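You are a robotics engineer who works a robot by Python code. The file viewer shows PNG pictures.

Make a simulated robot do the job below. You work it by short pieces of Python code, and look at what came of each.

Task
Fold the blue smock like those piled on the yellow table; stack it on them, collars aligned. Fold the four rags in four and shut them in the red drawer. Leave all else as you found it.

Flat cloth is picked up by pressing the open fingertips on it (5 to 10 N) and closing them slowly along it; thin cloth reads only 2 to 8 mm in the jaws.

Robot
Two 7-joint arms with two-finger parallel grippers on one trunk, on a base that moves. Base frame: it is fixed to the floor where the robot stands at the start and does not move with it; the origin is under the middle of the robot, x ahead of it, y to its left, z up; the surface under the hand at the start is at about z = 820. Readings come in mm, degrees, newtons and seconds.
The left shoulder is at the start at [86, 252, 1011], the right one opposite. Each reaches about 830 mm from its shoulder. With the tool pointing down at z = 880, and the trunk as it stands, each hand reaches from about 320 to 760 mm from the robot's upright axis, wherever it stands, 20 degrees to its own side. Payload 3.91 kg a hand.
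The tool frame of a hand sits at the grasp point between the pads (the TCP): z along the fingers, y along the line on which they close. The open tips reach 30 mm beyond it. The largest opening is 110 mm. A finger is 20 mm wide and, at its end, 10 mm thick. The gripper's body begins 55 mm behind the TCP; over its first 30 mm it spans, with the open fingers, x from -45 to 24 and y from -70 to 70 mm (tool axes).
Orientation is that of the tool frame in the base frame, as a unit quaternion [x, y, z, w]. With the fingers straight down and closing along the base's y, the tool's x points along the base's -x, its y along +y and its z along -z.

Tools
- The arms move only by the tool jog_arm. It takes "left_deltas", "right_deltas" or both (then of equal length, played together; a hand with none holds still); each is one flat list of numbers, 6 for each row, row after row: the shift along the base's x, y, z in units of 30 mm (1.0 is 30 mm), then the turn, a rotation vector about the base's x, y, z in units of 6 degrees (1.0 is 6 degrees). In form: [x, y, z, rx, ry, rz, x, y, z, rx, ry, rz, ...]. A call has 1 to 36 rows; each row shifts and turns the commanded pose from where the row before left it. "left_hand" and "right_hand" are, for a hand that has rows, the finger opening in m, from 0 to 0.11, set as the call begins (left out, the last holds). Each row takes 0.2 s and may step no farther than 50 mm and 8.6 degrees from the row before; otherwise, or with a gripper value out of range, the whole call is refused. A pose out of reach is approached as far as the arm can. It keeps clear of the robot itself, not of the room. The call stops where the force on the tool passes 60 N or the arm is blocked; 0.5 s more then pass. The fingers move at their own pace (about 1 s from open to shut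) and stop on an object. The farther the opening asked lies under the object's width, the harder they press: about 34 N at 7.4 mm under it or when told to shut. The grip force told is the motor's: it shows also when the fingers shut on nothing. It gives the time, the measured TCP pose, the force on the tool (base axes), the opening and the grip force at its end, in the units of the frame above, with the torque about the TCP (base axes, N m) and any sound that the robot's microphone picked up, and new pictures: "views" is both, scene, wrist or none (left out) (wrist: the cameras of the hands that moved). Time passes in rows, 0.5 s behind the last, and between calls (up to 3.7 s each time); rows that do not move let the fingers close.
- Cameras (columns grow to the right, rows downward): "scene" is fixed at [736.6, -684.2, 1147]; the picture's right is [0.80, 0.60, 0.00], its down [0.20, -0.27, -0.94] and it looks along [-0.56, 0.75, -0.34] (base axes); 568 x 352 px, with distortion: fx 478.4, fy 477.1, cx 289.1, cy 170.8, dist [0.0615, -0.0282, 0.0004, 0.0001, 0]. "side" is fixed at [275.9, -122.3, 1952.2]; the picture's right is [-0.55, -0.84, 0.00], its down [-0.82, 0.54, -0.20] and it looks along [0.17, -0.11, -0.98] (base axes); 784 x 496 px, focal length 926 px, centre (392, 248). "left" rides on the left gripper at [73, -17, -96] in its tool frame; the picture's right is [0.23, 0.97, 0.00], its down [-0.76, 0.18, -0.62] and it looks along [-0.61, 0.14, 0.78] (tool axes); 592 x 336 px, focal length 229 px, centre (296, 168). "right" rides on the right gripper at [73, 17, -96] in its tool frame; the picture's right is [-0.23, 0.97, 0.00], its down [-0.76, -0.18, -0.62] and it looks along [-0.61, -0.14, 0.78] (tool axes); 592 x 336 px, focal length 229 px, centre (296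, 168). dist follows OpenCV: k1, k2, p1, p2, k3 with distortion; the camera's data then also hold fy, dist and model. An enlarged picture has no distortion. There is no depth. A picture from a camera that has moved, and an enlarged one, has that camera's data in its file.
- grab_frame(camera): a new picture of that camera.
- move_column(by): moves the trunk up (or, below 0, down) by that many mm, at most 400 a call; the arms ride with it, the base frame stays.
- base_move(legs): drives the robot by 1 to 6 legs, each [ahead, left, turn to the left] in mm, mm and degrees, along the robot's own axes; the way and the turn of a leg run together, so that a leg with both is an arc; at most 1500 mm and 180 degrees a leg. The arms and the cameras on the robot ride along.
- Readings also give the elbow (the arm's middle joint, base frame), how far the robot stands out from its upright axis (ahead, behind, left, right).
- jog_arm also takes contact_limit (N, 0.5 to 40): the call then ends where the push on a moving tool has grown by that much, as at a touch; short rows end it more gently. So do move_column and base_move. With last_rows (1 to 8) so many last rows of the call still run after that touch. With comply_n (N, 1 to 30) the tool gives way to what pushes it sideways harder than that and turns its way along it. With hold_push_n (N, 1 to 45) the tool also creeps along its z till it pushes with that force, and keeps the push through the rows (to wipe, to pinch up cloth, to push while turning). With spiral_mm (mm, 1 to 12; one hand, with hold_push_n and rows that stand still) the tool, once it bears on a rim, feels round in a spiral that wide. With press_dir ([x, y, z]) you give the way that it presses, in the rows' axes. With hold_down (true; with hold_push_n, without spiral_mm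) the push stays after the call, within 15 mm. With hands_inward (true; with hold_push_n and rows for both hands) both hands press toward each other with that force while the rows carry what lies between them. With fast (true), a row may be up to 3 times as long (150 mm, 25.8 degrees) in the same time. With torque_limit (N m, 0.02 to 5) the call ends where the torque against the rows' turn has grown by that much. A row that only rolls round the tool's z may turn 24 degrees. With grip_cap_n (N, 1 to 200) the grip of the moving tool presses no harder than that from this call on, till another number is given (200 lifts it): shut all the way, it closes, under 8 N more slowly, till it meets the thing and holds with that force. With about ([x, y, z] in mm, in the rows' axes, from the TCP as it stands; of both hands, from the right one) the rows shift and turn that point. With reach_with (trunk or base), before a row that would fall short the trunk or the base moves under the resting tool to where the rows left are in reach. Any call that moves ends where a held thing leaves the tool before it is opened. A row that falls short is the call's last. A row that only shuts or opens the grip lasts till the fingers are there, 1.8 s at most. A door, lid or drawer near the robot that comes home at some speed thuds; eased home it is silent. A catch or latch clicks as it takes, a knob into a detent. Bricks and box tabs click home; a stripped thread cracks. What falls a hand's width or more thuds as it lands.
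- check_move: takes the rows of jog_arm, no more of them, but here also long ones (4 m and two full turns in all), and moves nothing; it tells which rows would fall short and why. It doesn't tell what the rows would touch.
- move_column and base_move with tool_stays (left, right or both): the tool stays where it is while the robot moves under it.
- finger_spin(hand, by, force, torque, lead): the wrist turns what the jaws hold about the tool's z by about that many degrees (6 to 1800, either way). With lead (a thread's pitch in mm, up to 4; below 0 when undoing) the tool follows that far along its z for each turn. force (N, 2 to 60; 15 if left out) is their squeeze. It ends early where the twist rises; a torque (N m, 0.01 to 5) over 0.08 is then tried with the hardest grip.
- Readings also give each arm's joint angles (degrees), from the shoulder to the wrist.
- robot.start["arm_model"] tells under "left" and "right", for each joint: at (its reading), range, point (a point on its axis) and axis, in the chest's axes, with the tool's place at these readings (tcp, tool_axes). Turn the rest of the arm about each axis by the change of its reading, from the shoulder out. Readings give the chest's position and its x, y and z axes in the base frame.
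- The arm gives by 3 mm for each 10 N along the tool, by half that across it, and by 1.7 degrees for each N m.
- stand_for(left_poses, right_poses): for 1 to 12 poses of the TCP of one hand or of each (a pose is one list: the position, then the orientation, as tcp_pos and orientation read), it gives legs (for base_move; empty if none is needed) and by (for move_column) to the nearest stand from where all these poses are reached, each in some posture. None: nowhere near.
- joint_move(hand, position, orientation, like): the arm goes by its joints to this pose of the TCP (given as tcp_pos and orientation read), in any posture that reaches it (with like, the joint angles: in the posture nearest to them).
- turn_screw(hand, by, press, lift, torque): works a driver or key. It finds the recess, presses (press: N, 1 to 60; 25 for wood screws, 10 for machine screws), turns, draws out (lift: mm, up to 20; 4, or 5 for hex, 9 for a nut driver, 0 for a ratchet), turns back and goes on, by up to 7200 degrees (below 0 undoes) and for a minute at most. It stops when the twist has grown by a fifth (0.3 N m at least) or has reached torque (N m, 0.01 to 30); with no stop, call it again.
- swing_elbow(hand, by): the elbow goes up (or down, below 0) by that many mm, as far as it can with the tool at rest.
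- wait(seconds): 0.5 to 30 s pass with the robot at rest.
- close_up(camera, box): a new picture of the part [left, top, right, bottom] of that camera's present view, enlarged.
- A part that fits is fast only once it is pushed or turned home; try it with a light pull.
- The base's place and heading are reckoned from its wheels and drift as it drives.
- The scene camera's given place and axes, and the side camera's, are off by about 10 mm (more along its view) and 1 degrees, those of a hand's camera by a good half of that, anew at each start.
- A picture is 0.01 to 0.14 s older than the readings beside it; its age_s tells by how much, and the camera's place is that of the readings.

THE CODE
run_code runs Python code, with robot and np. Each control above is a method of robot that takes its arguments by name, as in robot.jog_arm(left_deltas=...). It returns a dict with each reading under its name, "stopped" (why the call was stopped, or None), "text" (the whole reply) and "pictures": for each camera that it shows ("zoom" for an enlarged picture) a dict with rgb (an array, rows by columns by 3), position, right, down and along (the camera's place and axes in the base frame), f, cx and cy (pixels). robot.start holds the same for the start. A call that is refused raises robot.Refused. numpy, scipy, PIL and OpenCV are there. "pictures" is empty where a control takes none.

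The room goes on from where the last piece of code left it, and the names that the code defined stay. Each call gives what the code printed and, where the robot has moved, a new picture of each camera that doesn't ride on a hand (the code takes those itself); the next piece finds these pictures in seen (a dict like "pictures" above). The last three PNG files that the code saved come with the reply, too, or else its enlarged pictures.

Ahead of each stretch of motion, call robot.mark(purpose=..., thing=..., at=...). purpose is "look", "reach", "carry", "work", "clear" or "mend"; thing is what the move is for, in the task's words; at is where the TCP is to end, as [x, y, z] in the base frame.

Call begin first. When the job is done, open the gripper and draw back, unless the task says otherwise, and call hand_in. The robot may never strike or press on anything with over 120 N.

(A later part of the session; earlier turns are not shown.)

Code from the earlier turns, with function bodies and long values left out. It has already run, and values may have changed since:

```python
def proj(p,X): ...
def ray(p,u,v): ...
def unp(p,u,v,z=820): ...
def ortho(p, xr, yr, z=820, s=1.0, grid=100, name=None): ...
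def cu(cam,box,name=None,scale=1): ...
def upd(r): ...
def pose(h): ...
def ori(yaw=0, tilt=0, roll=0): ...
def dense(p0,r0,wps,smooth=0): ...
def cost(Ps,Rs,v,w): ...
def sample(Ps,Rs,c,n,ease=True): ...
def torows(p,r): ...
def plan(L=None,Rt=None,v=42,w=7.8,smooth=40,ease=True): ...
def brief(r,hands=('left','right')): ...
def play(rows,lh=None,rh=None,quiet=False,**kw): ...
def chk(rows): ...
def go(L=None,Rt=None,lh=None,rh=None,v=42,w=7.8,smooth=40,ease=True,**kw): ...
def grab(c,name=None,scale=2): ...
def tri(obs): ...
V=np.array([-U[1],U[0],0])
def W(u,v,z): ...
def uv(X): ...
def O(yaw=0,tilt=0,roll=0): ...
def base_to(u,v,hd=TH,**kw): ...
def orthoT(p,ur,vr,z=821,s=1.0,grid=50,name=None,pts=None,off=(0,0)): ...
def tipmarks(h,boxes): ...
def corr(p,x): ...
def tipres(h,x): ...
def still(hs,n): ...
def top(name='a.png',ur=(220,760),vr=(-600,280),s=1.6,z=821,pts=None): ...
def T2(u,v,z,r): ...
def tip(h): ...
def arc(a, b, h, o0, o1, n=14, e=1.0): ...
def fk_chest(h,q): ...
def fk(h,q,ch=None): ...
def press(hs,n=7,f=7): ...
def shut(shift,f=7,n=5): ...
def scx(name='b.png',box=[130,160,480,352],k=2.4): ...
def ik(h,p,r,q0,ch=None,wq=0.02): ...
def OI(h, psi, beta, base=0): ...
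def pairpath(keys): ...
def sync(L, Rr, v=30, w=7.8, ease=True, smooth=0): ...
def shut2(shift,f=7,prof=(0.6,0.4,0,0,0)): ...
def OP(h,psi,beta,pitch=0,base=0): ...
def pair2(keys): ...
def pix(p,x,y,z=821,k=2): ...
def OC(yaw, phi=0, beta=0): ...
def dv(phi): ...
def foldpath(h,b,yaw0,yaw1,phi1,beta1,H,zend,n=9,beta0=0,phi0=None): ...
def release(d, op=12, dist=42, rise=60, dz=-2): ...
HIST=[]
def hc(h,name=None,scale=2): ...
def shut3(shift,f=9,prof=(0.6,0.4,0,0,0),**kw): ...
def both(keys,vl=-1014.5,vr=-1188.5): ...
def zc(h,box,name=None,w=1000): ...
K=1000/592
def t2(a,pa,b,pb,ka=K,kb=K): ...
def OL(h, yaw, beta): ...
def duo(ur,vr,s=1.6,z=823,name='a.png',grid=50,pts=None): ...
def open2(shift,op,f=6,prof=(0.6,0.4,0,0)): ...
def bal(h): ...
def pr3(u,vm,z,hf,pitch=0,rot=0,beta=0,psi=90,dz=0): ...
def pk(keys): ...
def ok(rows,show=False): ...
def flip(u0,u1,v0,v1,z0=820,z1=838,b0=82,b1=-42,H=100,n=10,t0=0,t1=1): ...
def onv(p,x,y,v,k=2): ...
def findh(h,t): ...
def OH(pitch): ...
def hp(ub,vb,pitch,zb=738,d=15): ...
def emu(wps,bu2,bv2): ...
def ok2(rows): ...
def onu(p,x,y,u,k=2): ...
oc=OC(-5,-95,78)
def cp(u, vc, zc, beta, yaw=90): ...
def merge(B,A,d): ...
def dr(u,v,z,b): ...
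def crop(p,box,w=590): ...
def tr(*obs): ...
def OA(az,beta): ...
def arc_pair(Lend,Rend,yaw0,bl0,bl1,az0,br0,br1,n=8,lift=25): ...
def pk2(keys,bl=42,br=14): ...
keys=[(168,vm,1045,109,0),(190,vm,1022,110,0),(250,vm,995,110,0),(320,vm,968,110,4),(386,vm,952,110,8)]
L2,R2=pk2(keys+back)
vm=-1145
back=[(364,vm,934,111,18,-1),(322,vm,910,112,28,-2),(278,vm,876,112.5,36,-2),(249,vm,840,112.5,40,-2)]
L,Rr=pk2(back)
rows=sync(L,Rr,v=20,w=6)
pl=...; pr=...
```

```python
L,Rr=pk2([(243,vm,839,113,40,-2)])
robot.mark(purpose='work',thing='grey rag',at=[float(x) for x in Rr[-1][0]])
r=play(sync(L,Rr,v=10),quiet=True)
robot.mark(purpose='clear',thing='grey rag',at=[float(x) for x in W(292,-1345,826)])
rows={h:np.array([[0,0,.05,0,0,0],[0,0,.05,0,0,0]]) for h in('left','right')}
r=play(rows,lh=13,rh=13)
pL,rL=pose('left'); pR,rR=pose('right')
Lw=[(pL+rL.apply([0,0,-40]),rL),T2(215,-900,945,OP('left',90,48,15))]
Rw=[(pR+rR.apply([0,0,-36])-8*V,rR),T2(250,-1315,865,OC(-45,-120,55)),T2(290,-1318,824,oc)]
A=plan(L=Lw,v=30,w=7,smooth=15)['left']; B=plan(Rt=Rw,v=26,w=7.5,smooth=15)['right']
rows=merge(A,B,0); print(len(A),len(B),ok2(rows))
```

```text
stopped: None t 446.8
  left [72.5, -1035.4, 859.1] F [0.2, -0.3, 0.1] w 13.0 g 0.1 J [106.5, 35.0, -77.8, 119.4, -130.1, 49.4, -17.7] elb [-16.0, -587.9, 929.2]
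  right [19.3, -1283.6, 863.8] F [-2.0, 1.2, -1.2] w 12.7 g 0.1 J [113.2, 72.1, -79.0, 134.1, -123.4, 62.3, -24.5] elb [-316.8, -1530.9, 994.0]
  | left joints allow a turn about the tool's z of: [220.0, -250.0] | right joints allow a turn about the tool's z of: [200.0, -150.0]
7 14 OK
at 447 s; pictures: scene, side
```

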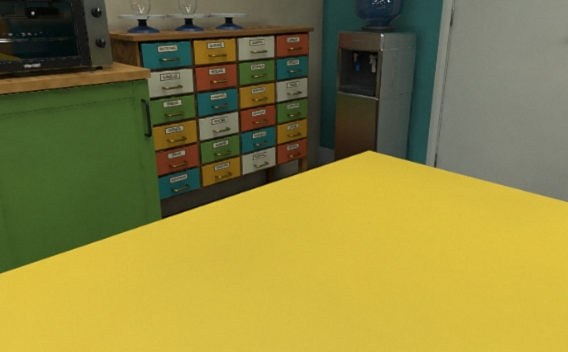

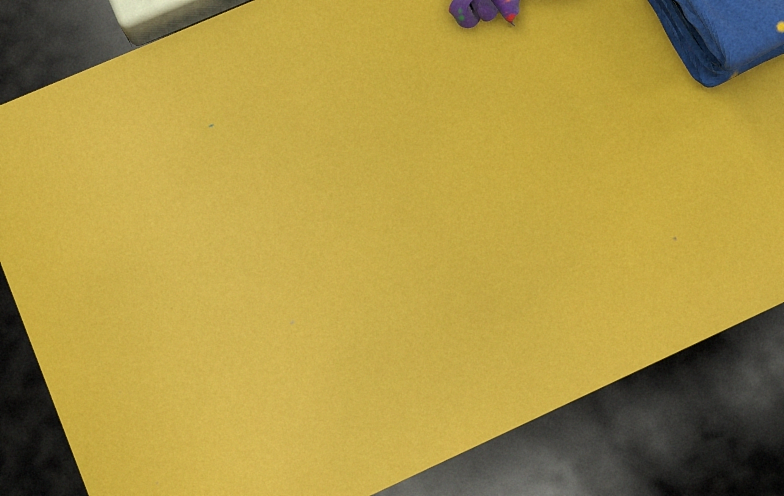

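```python
r=play({h:v[:3] for h,v in rows.items()},quiet=True)
robot.mark(purpose='reach',thing='grey rag',at=[float(x) for x in Rw[-1][0]])
r=play({h:v[3:] for h,v in rows.items()},rh=58,lh=40)
pl=hc('left','a.png'); pr=hc('right','b.png'); print(tip('left'),tip('right'))
duo((180,460),(-1320,-980),s=1.8,z=824,name='c.png')
```

```text
stopped: None t 451.5
  left [69.7, -900.1, 964.6] F [0.3, -0.3, -0.3] w 39.8 g 0.0 J [116.1, 55.1, -65.6, 117.5, -73.6, 59.4, -36.3] elb [-65.2, -489.0, 992.8]
  right [73.6, -1375.3, 830.2] F [-0.4, 2.4, -0.4] w 57.6 g 0.0 J [73.6, 47.6, -22.2, 67.3, -51.3, 89.2, -172.4] elb [-268.1, -1469.0, 849.1]
  | left joints allow a turn about the tool's z of: [140.0, -240.0] | right joints allow a turn about the tool's z of: [360.0, 0.0]
[ 214.93 -900.37  945.19] [  290.59 -1317.65   823.91]
at 452 s; pictures: scene, side, a.png, b.png, c.png
```

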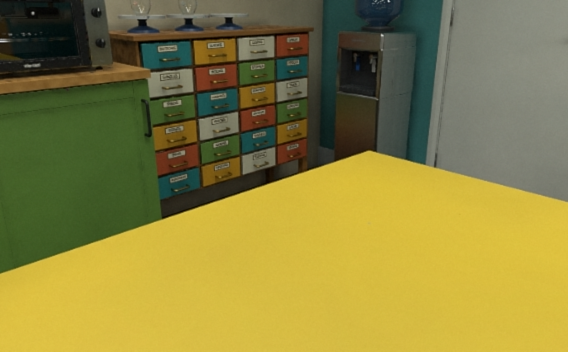

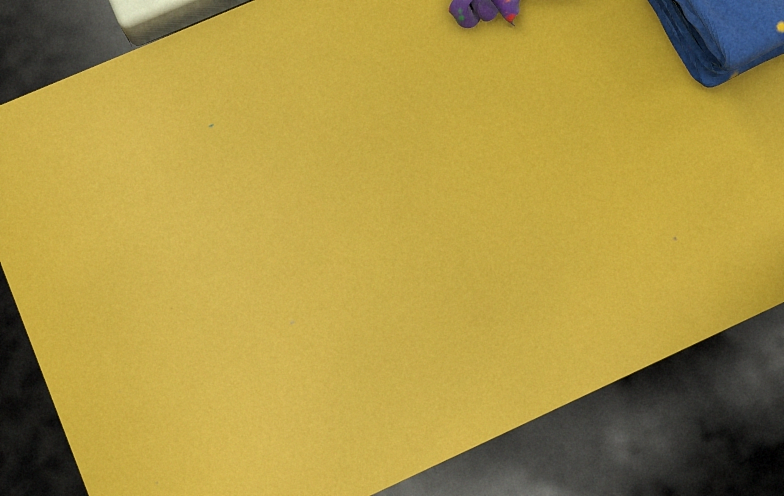

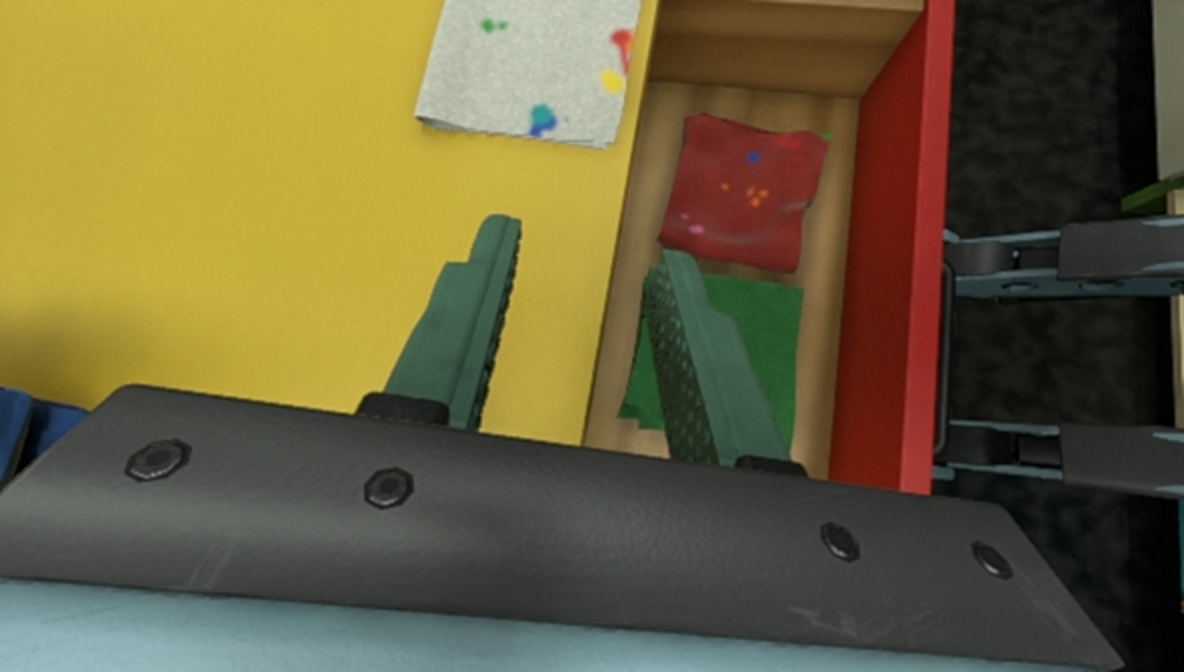

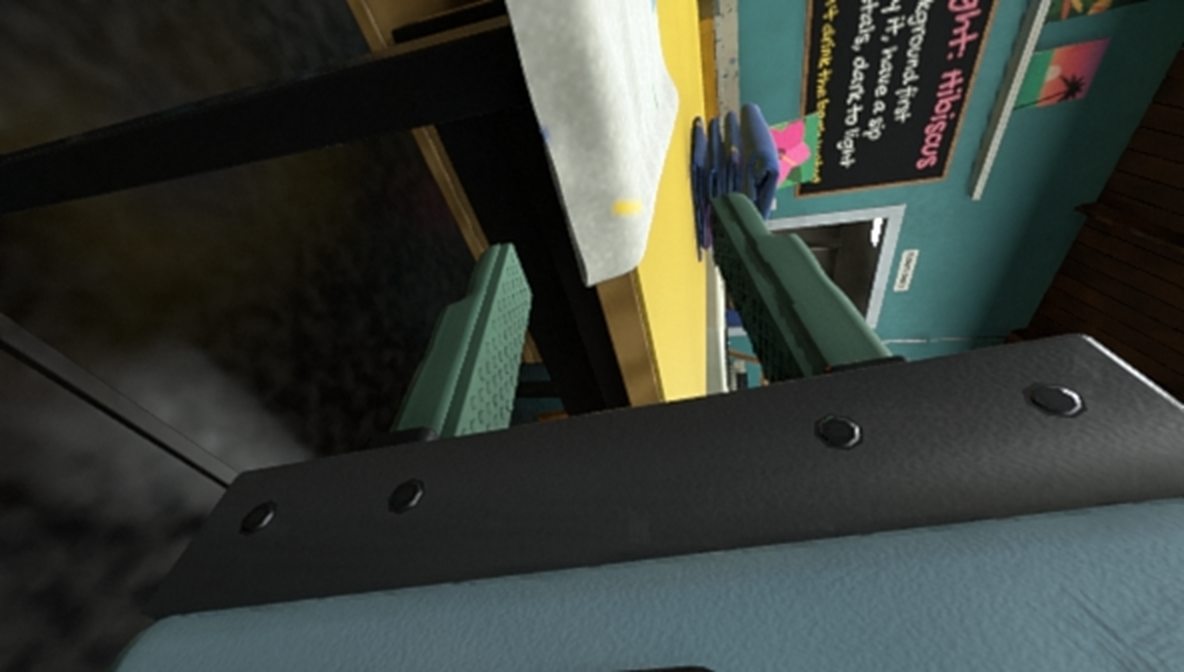

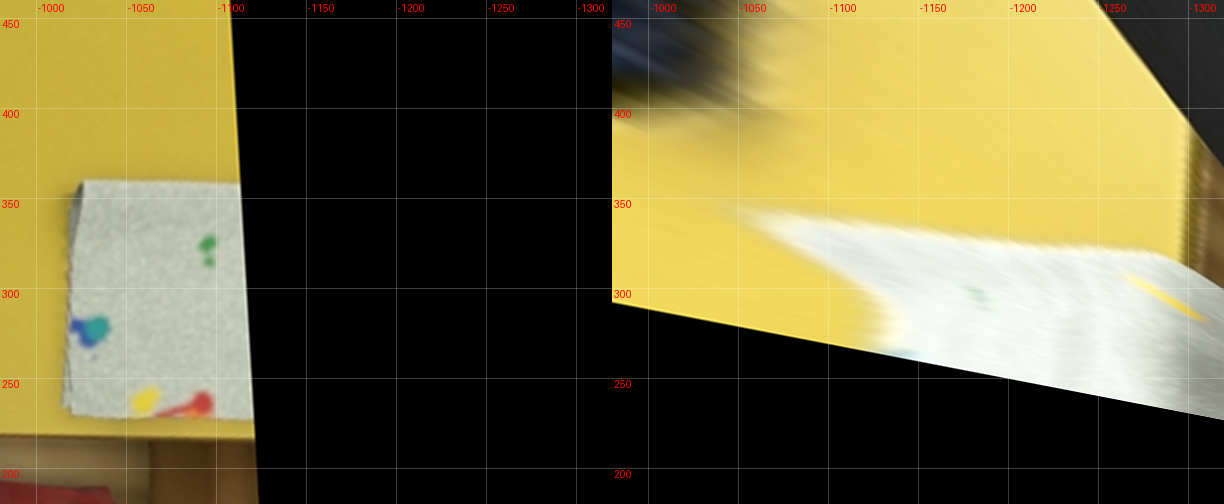

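```python
for xy in [(588,286),(548,140),(510,0)]:
    print(xy,[tuple(onv(pr,*xy,v)) for v in(-1250,-1258,-1266)])
print('table edge',onv(pr,637,275,-1241),onv(pr,598,288,-1241),onv(pr,665,400,-1241))
za=zc('right',[220,0,380,160],'a.png',w=900)
```

```text
(588, 286) [(np.float64(358.1), np.float64(-1250.0), np.float64(783.9)), (np.float64(351.7), np.float64(-1258.0), np.float64(787.2)), (np.float64(345.3), np.float64(-1266.0), np.float64(790.6))]
(548, 140) [(np.float64(280.3), np.float64(-1250.0), np.float64(787.8)), (np.float64(277.4), np.float64(-1258.0), np.float64(790.9)), (np.float64(274.4), np.float64(-1266.0), np.float64(794.0))]
(510, 0) [(np.float64(232.5), np.float64(-1250.0), np.float64(790.2)), (np.float64(231.7), np.float64(-1258.0), np.float64(793.3)), (np.float64(230.8), np.float64(-1266.0), np.float64(796.3))]
table edge [  360.7 -1241.    808.8] [  367.3 -1241.    785.5] [  471.1 -1241.    807.6]
at 452 s; pictures: a.png
```

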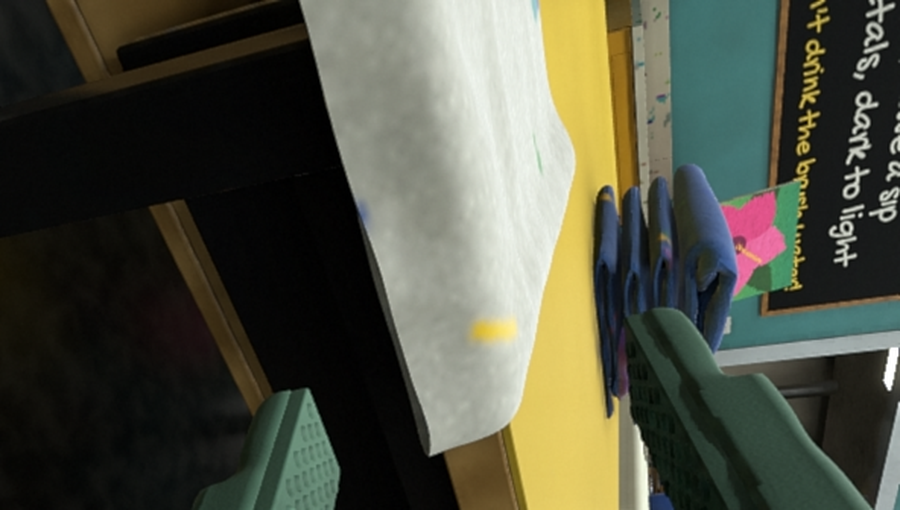

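```python
Rw=[T2(291,-1290,812,oc),T2(293,-1248,811,oc)]
fl=flip(293,295,-1249,-1040,z0=818,z1=838,b0=80,b1=-32,H=98,n=9,t1=0.78)
print(ok2(plan(Rt=Rw+fl,v=40,w=7.5,smooth=10)))
rows=plan(Rt=Rw,v=22,smooth=15)
if ok(rows):
    robot.mark(purpose='reach',thing='grey rag',at=[float(x) for x in Rw[-1][0]])
    r=play(rows); pr=hc('right','a.png')
```

```text
OK
stopped: None t 453.0
  right [87.2, -1306.8, 817.8] F [0.2, 2.0, -0.5] w 57.6 g 0.1 J [71.1, 43.7, -24.1, 75.7, -54.6, 80.6, -168.8] elb [-262.9, -1452.2, 829.1]
  | right joints allow a turn about the tool's z of: [360.0, -10.0]
at 453 s; pictures: scene, side, a.png
```

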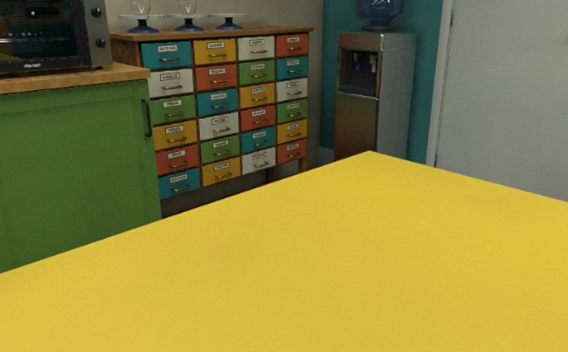

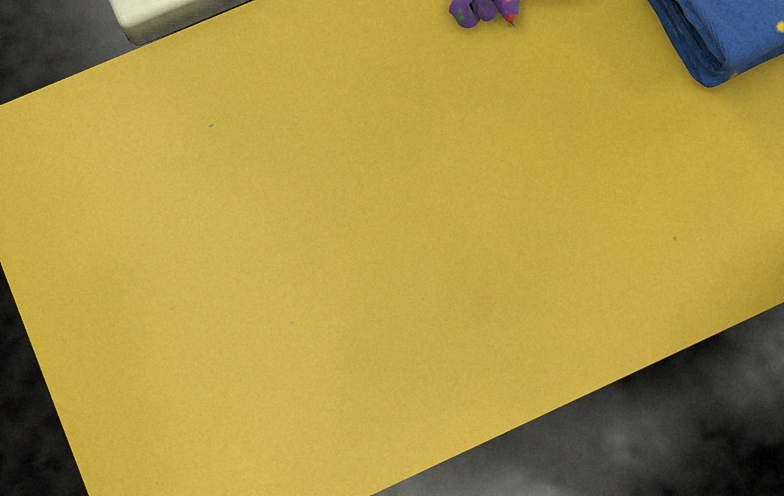

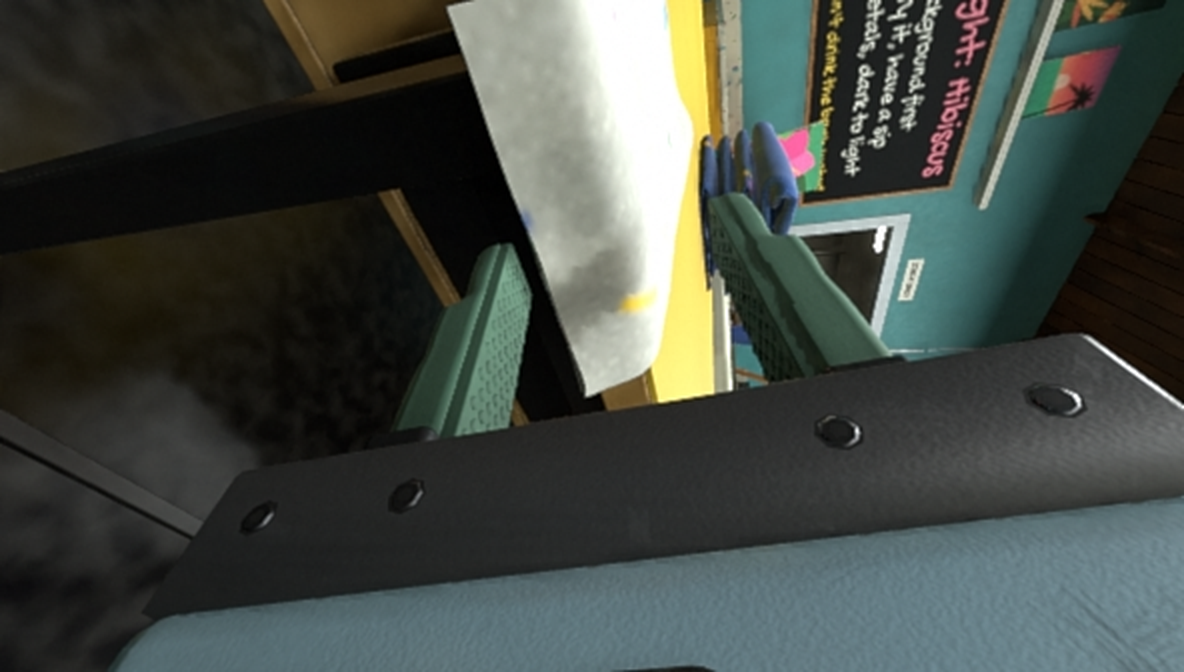

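```python
pp=[x for x in HIST if x[0]=='right'][-2][2]
p0,r0=pose('right')
for a_,b_ in [((543,135),(524,220)),((588,286),(586,397)),((637,275),(649,374))]:
    X,e=tr((pp,*a_),(pr,*b_)); print(X,e,(r0.inv().apply(W(*X)-p0)-[0,0,30]).round(1))
```

```text
[  278.7 -1248.8   786.4] [0.6, 0.6] [ 14.5 -25.    3.1]
[  349.8 -1260.5   788.9] [0.6, 0.6] [-57.4 -24.1  -2.7]
[  361.5 -1239.9   809.2] [0.7, 0.7] [-67.4   0.2  14.2]
at 453 s; pictures: none, as the robot has not moved
```

```python
for u in (222,228,234): print(onu(pr,448,5,u))
print(uv(pr['position']),uv(pp['position']))
za=zc('right',[200,0,380,210],'a.png',w=1100)
# hem line from the two planes
def plane(p,a,b):
    d1=uv(ray(p,a[0]/2,a[1]/2));d2=uv(ray(p,b[0]/2,b[1]/2)); n=np.cross(d1,d2); n/=np.linalg.norm(n); return n,n@uv(p['position'])
n1,c1=plane(pp,(511,5),(560,180)); n2,c2=plane(pr,(450,12),(545,285))
for u in (230,260,290,320): print(u,np.linalg.solve([n1[1:],n2[1:]],[c1-n1[0]*u,c2-n2[0]*u]))
print(np.degrees(np.arccos(abs(n1@n2))))
```

```text
[  222.  -1293.7   811.9]
[  228.  -1218.6   774. ]
[  234.  -1143.4   736.2]
[  216.59 -1361.56   845.98] [  213.35 -1430.85   858.66]
230 [-1255.44   792.25]
260 [-1257.39   791.73]
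290 [-1259.34   791.2 ]
320 [-1261.29   790.68]
6.0308253447520395
at 453 s; pictures: a.png
```

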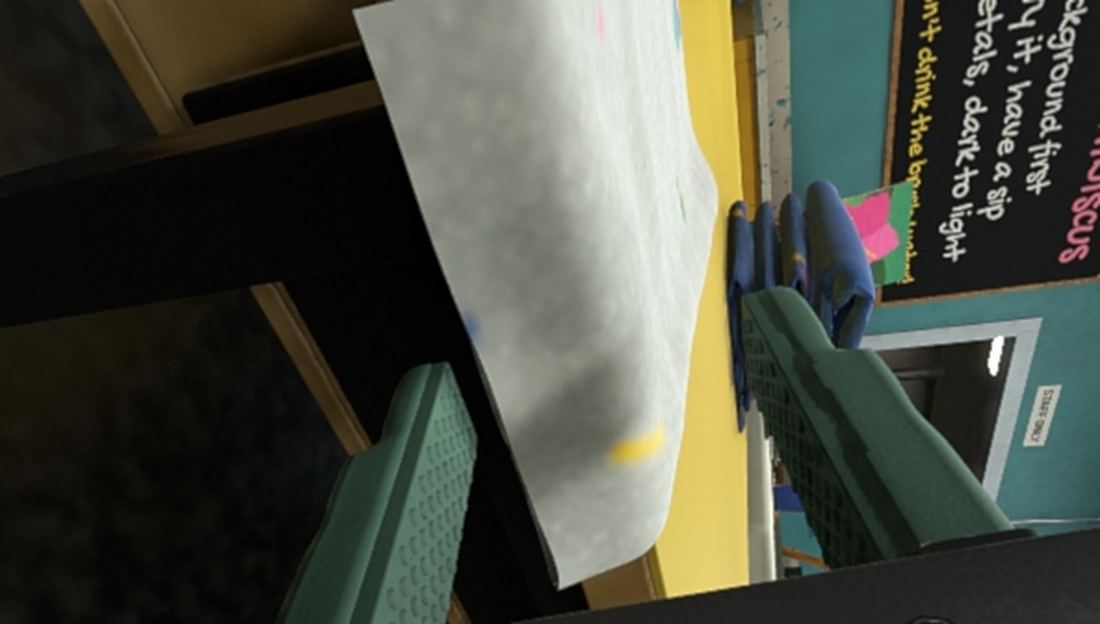

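```python
robot.mark(purpose='reach',thing='grey rag',at=[float(x) for x in T2(293,-1246,811,oc)[0]])
r=play({'right':np.array([np.r_[W(0,7,-1,)/30,0,0,0]])},quiet=True)
r=play({'right':np.array([np.r_[W(0,-3,0)/30,0,0,0],np.r_[W(0,-2,1)/30,0,0,0],np.zeros(6),np.zeros(6)])},rh=0)
pr=hc('right','a.png'); print(tip('right'))
```

```text
stopped: None t 454.5
  right [87.2, -1304.7, 820.2] F [0.4, 2.6, 3.1] w 3.0 g 33.8 J [71.1, 43.6, -24.0, 76.1, -54.5, 80.4, -168.7] elb [-263.0, -1450.8, 828.1]
  | right joints allow a turn about the tool's z of: [360.0, -10.0]
[  292.83 -1245.74   814.07]
at 455 s; pictures: scene, side, a.png
```

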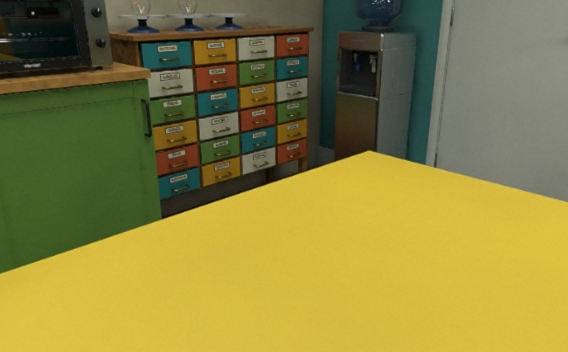

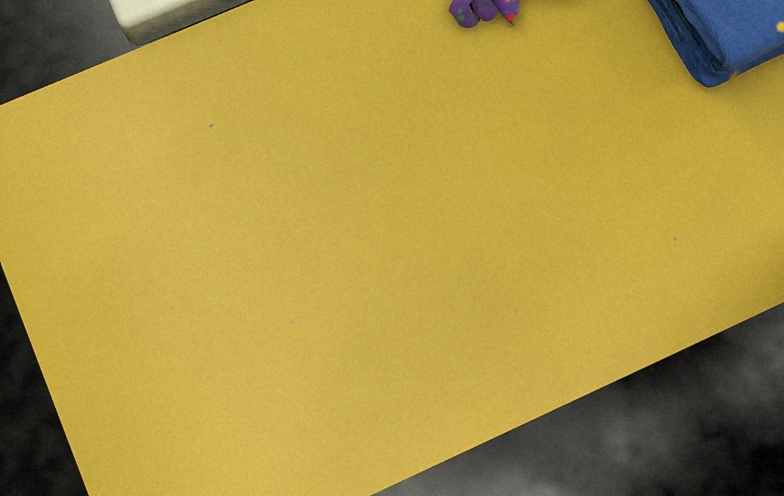

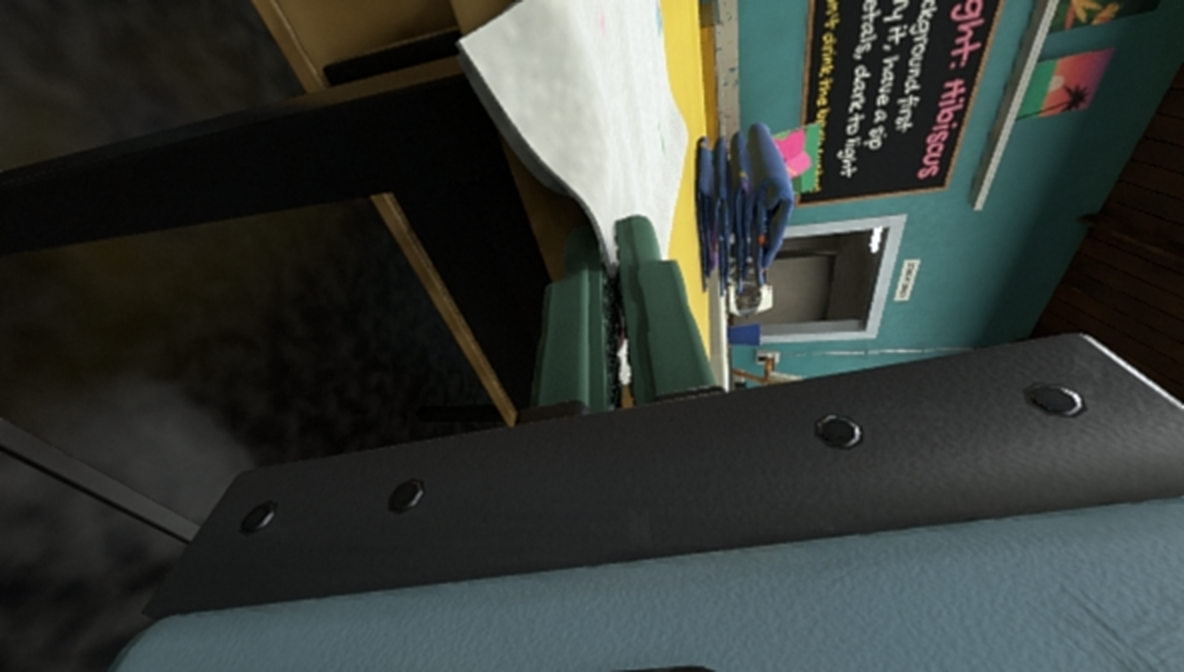

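```python
fl=[T2(293,-1248,826,OC(-3,-93,78))]+flip(293,295,-1247,-1040,z0=820,z1=838,b0=80,b1=-32,H=98,n=9,t1=0.78)
B=plan(Rt=fl,v=30,w=7,smooth=10)['right']; A=plan(L=[T2(200,-770,965,OP('left',90,64,10))],v=24,w=6)['left']
rows=merge(A,B,0); print(len(A),len(B))
if ok(rows):
    robot.mark(purpose='work',thing='grey rag',at=[float(x) for x in fl[-1][0]])
    r=play(rows)
    pl=hc('left','a.png'); pr=hc('right','b.png'); print(tip('left'),tip('right'))
    duo((180,420),(-1260,-960),s=2,z=824,name='c.png')
```

```text
7 14
stopped: None t 457.8
  left [79.6, -764.9, 977.8] F [0.3, -0.2, -0.2] w 39.8 g 0.1 J [102.2, 73.2, -54.8, 107.6, -39.6, 65.4, -69.6] elb [-151.0, -420.1, 984.2]
  right [124.8, -1093.4, 925.8] F [0.1, -0.1, -0.3] w 3.0 g 34.6 J [134.0, 11.1, -86.1, 72.5, -86.6, 104.8, -118.4] elb [-77.2, -1292.8, 1068.1]
  | left joints allow a turn about the tool's z of: [120.0, -250.0] | right joints allow a turn about the tool's z of: [290.0, -50.0]
[ 200.44 -770.02  964.87] [  294.19 -1064.39   896.06]
at 458 s; pictures: scene, side, a.png, b.png, c.png
```

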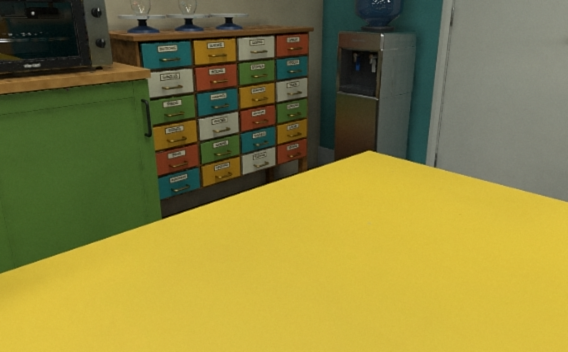

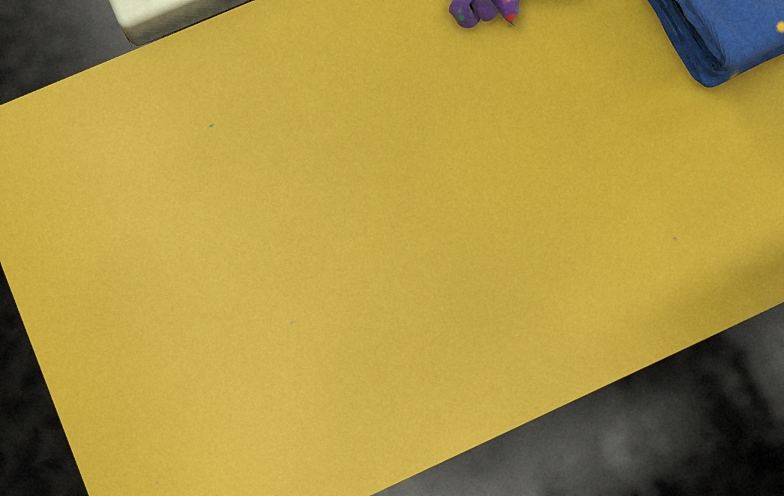

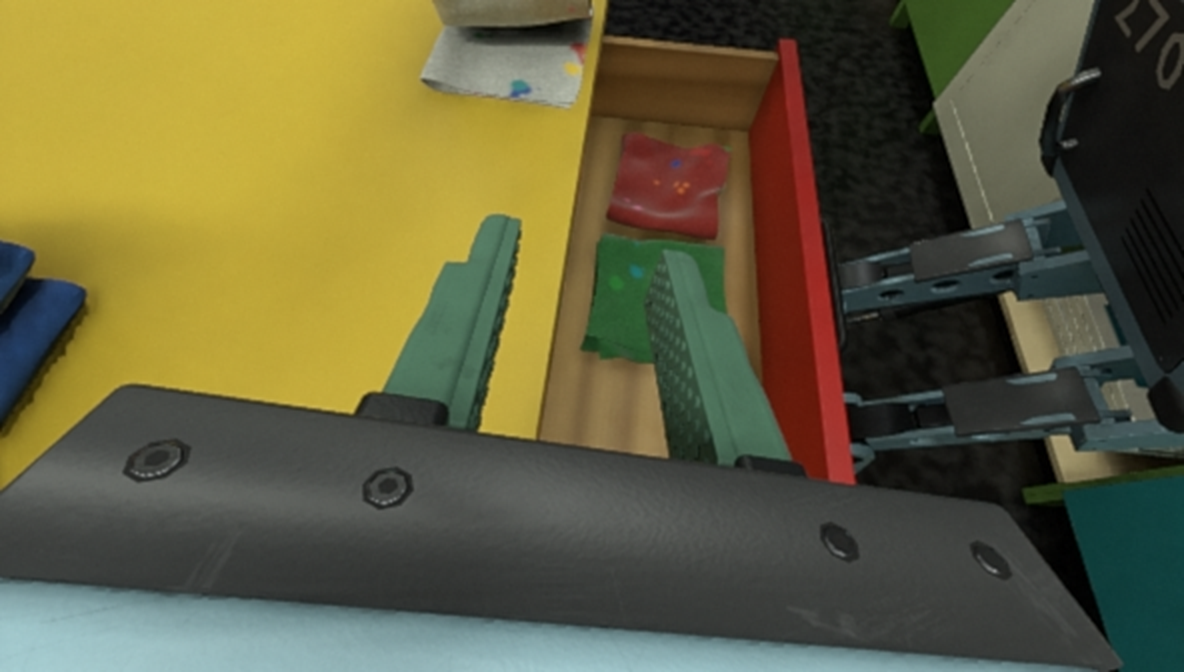

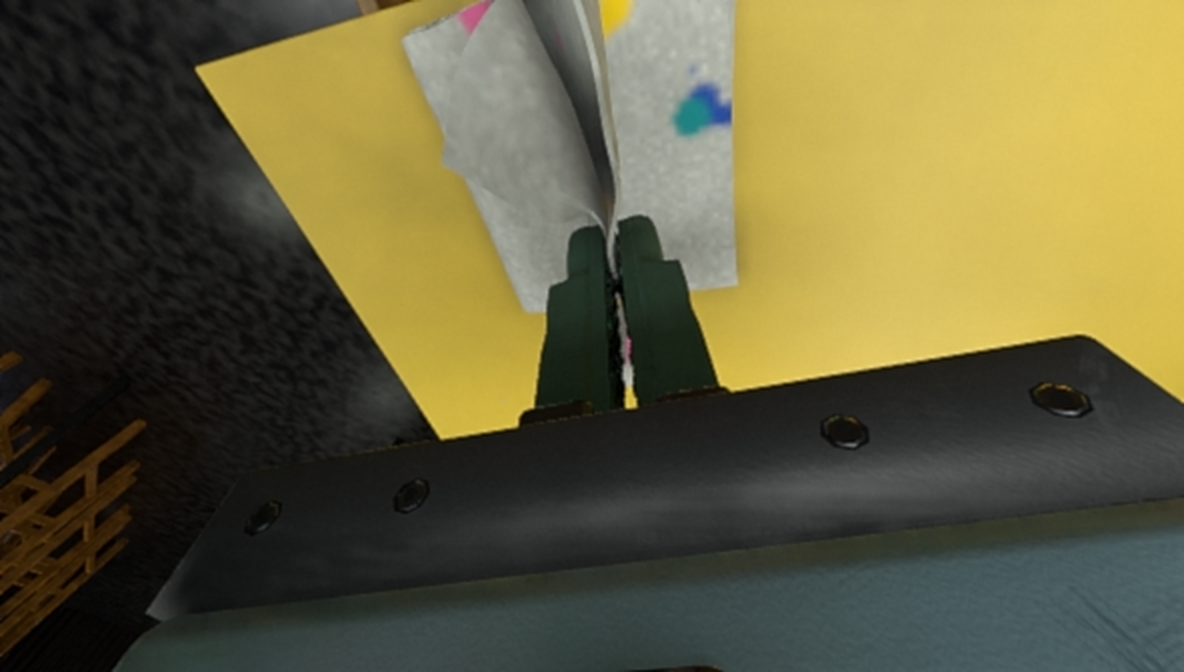

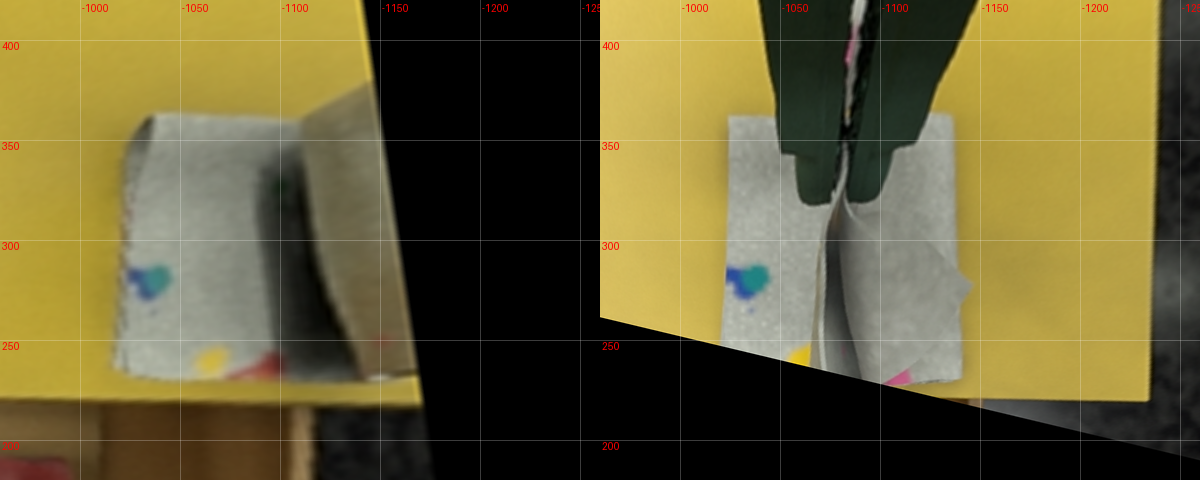

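```python
Rw=[dr(295,-1048,866,-20),dr(296,-1040,839,-30)]
rows=plan(Rt=Rw,v=18,w=6,smooth=15)
if ok(rows):
    robot.mark(purpose='work',thing='grey rag',at=[float(x) for x in Rw[-1][0]])
    r=play(rows)
    zb=zc('left',[190,0,330,80],'a.png'); pr=hc('right','b.png'); print(tip('right'))
```

```text
stopped: None t 459.7
  right [132.1, -1058.9, 864.9] F [-0.5, 0.1, -0.2] w 3.0 g 33.7 J [136.1, -7.8, -107.7, 55.8, -84.8, 106.6, -120.8] elb [-66.1, -1185.0, 1069.1]
  | right joints allow a turn about the tool's z of: [260.0, -50.0]
[  296.19 -1040.09   838.86]
at 460 s; pictures: scene, side, a.png, b.png
```

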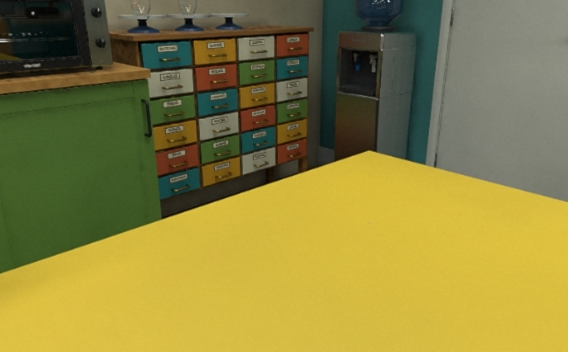

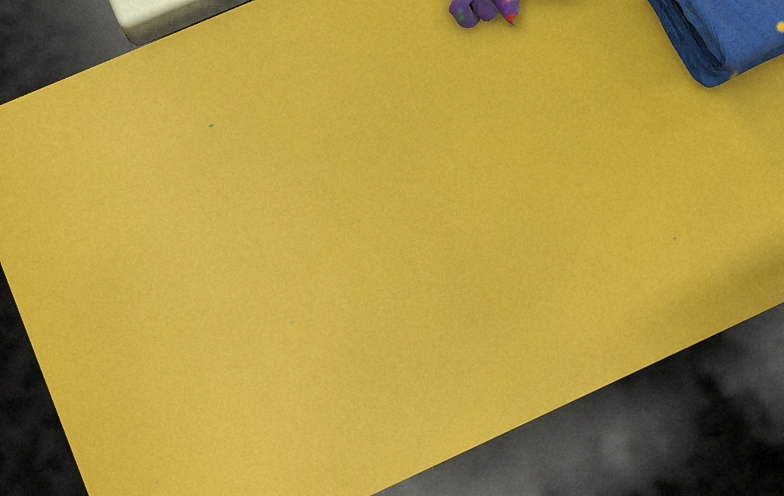

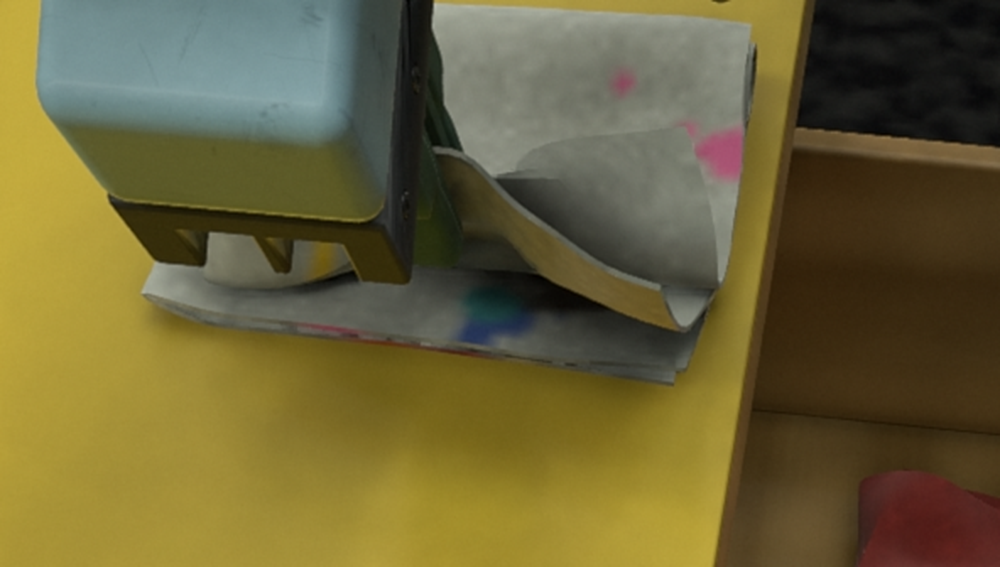

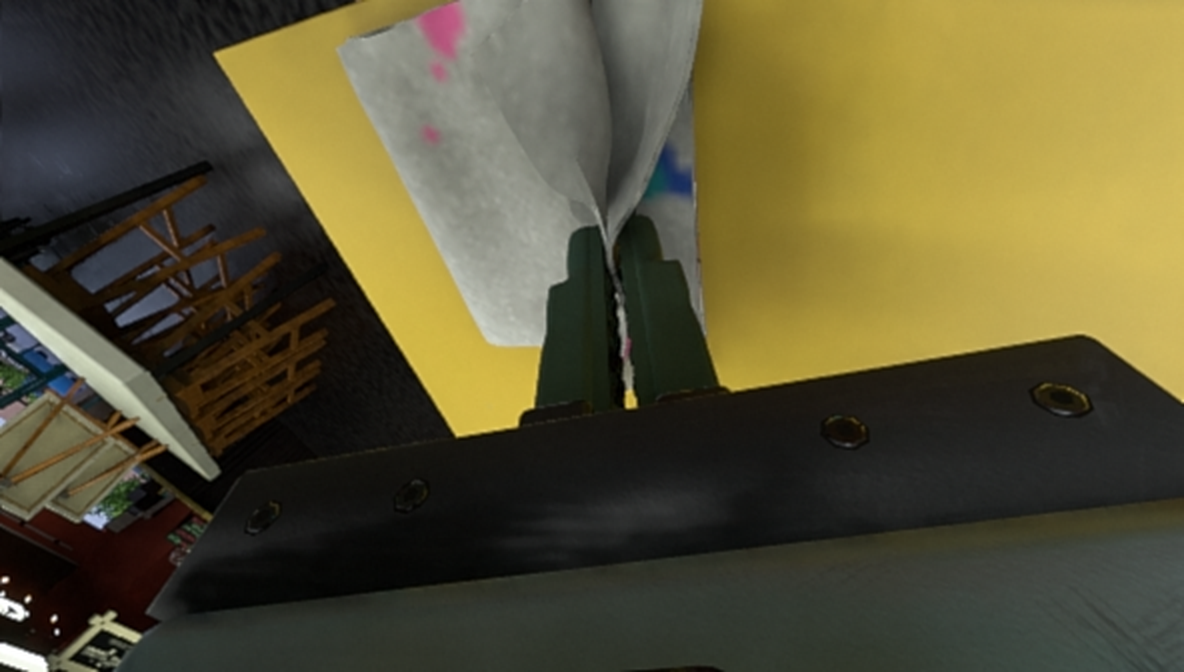

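```python
za=zc('right',[160,0,370,140],'a.png',w=1100)
for xy in [(685,128),(718,288),(750,25),(660,285),(685,330),(675,380),(520,170),(440,150)]:
    print(xy,[tuple(np.round(pix(zb,*xy,z,K))) for z in(825,840,855)])
```

```text
(685, 128) [(np.float64(244.0), np.float64(-1110.0)), (np.float64(241.0), np.float64(-1085.0)), (np.float64(238.0), np.float64(-1060.0))]
(718, 288) [(np.float64(230.0), np.float64(-1050.0)), (np.float64(228.0), np.float64(-1029.0)), (np.float64(225.0), np.float64(-1007.0))]
(750, 25) [(np.float64(232.0), np.float64(-1156.0)), (np.float64(230.0), np.float64(-1128.0)), (np.float64(228.0), np.float64(-1101.0))]
(660, 285) [(np.float64(243.0), np.float64(-1049.0)), (np.float64(240.0), np.float64(-1028.0)), (np.float64(238.0), np.float64(-1007.0))]
(685, 330) [(np.float64(236.0), np.float64(-1034.0)), (np.float64(233.0), np.float64(-1014.0)), (np.float64(231.0), np.float64(-993.0))]
(675, 380) [(np.float64(236.0), np.float64(-1017.0)), (np.float64(234.0), np.float64(-998.0)), (np.float64(231.0), np.float64(-978.0))]
(520, 170) [(np.float64(283.0), np.float64(-1087.0)), (np.float64(277.0), np.float64(-1064.0)), (np.float64(272.0), np.float64(-1040.0))]
(440, 150) [(np.float64(303.0), np.float64(-1092.0)), (np.float64(297.0), np.float64(-1068.0)), (np.float64(291.0), np.float64(-1045.0))]
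at 460 s; pictures: a.png
```

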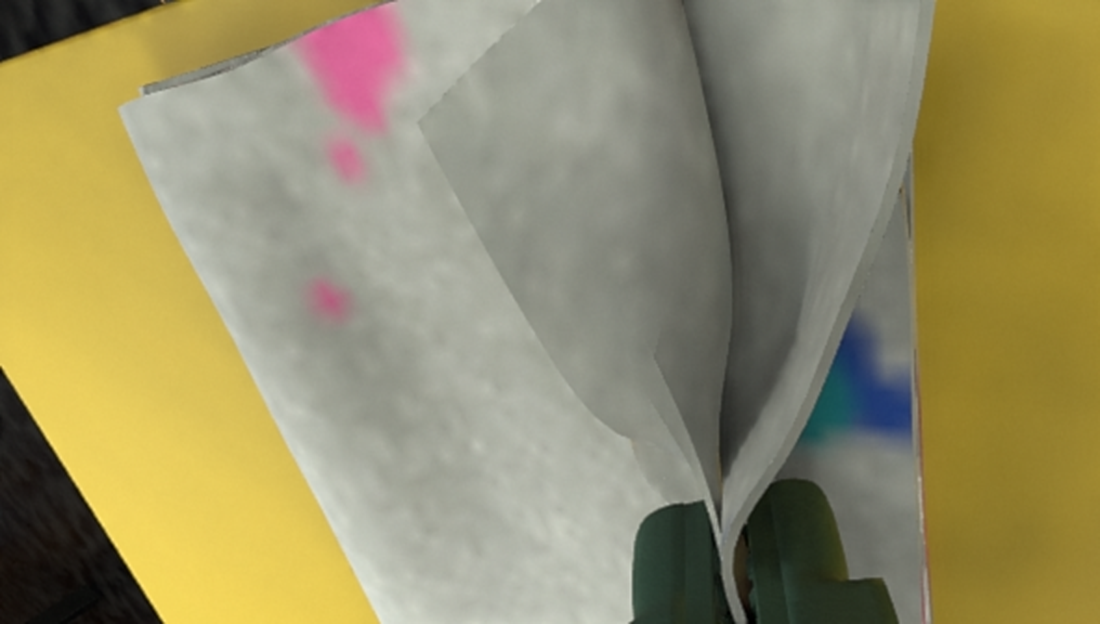

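```python
k11=1100/592
print(t2(za,(418,122),zb,(685,128),k11,K))
print('pink',t2(za,(328,300),zb,(623,82),k11,K),t2(za,(345,160),zb,(688,128),k11,K))
print('kink',t2(za,(632,440),zb,(515,170),k11,K))
print('fold corner',t2(za,(120,108),zb,(750,25),k11,K))
```

```text
(array([  237.1, -1046.5,   863.2]), 0.8)
pink (array([  255.9, -1087.1,   847.8]), 0.3) (array([  240.7, -1079. ,   843.5]), 1.6)
kink (array([  272.7, -1040.1,   854.6]), 1.4)
fold corner (array([  229.3, -1105. ,   851.8]), 2.9)
at 460 s; pictures: none, as the robot has not moved
```

```python
robot.mark(purpose='work',thing='grey rag',at=[float(x) for x in dr(282,-995,842,-30)[0]])
rows={'right':np.array([np.r_[W(0,0,1)/30,0,0,0],np.r_[W(-1,3,0)/30,0,0,0]]+[np.r_[W(-3.5,10,0)/30,0,0,0]]*4+[np.r_[W(0,4,8)/30,0,0,0]])}
if ok(rows):
    r=play(rows,rh=14)
    zb=zc('left',[190,0,330,80],'a.png'); pr=hc('right','b.png'); print(tip('right'))
```

```text
right hand would fall short: row 5, 6 (row 5: the arm would meet the robot's body; short by 9.0 mm and 0.0 degrees; no clear posture reaches the last pose from here; it does with the base 100.0 mm ahead and 0.0 to the left; it does with the tool turned by [15.0, -2.0, 0.0] degrees about the base axes; with reach_with the robot looks for a place from which the rows are in reach)
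at 460 s; pictures: scene, side
```

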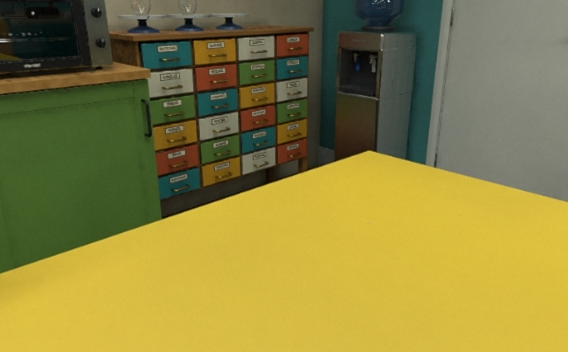

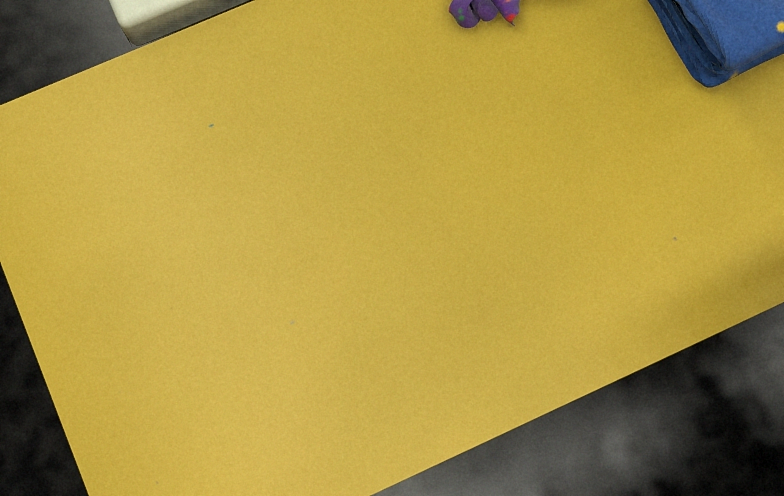

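```python
Rw=[dr(295,-1036,840,-30),dr(289,-1016,839,-25),dr(283,-997,838,-19),dr(283,-994,850,-16)]
B=sync(None,Rw,v=10,w=3,ease=False)['right']
rows={'right':np.vstack([np.r_[W(0,0,1)/30,0,0,0]*0,B])}; print(len(B))
if ok(rows):
    r=play(rows,rh=14)
    zb=zc('left',[190,0,330,80],'a.png'); pr=hc('right','b.png'); print(tip('right'))
```

```text
6
stopped: None t 462.4
  right [125.3, -1017.3, 877.9] F [0.0, -0.3, -0.4] w 14.0 g 0.1 J [136.4, -5.2, -100.4, 60.4, -81.6, 100.4, -116.6] elb [-67.0, -1199.0, 1074.0]
  | right joints allow a turn about the tool's z of: [290.0, -50.0]
[ 282.91 -993.57  849.1 ]
at 462 s; pictures: scene, side, a.png, b.png
```

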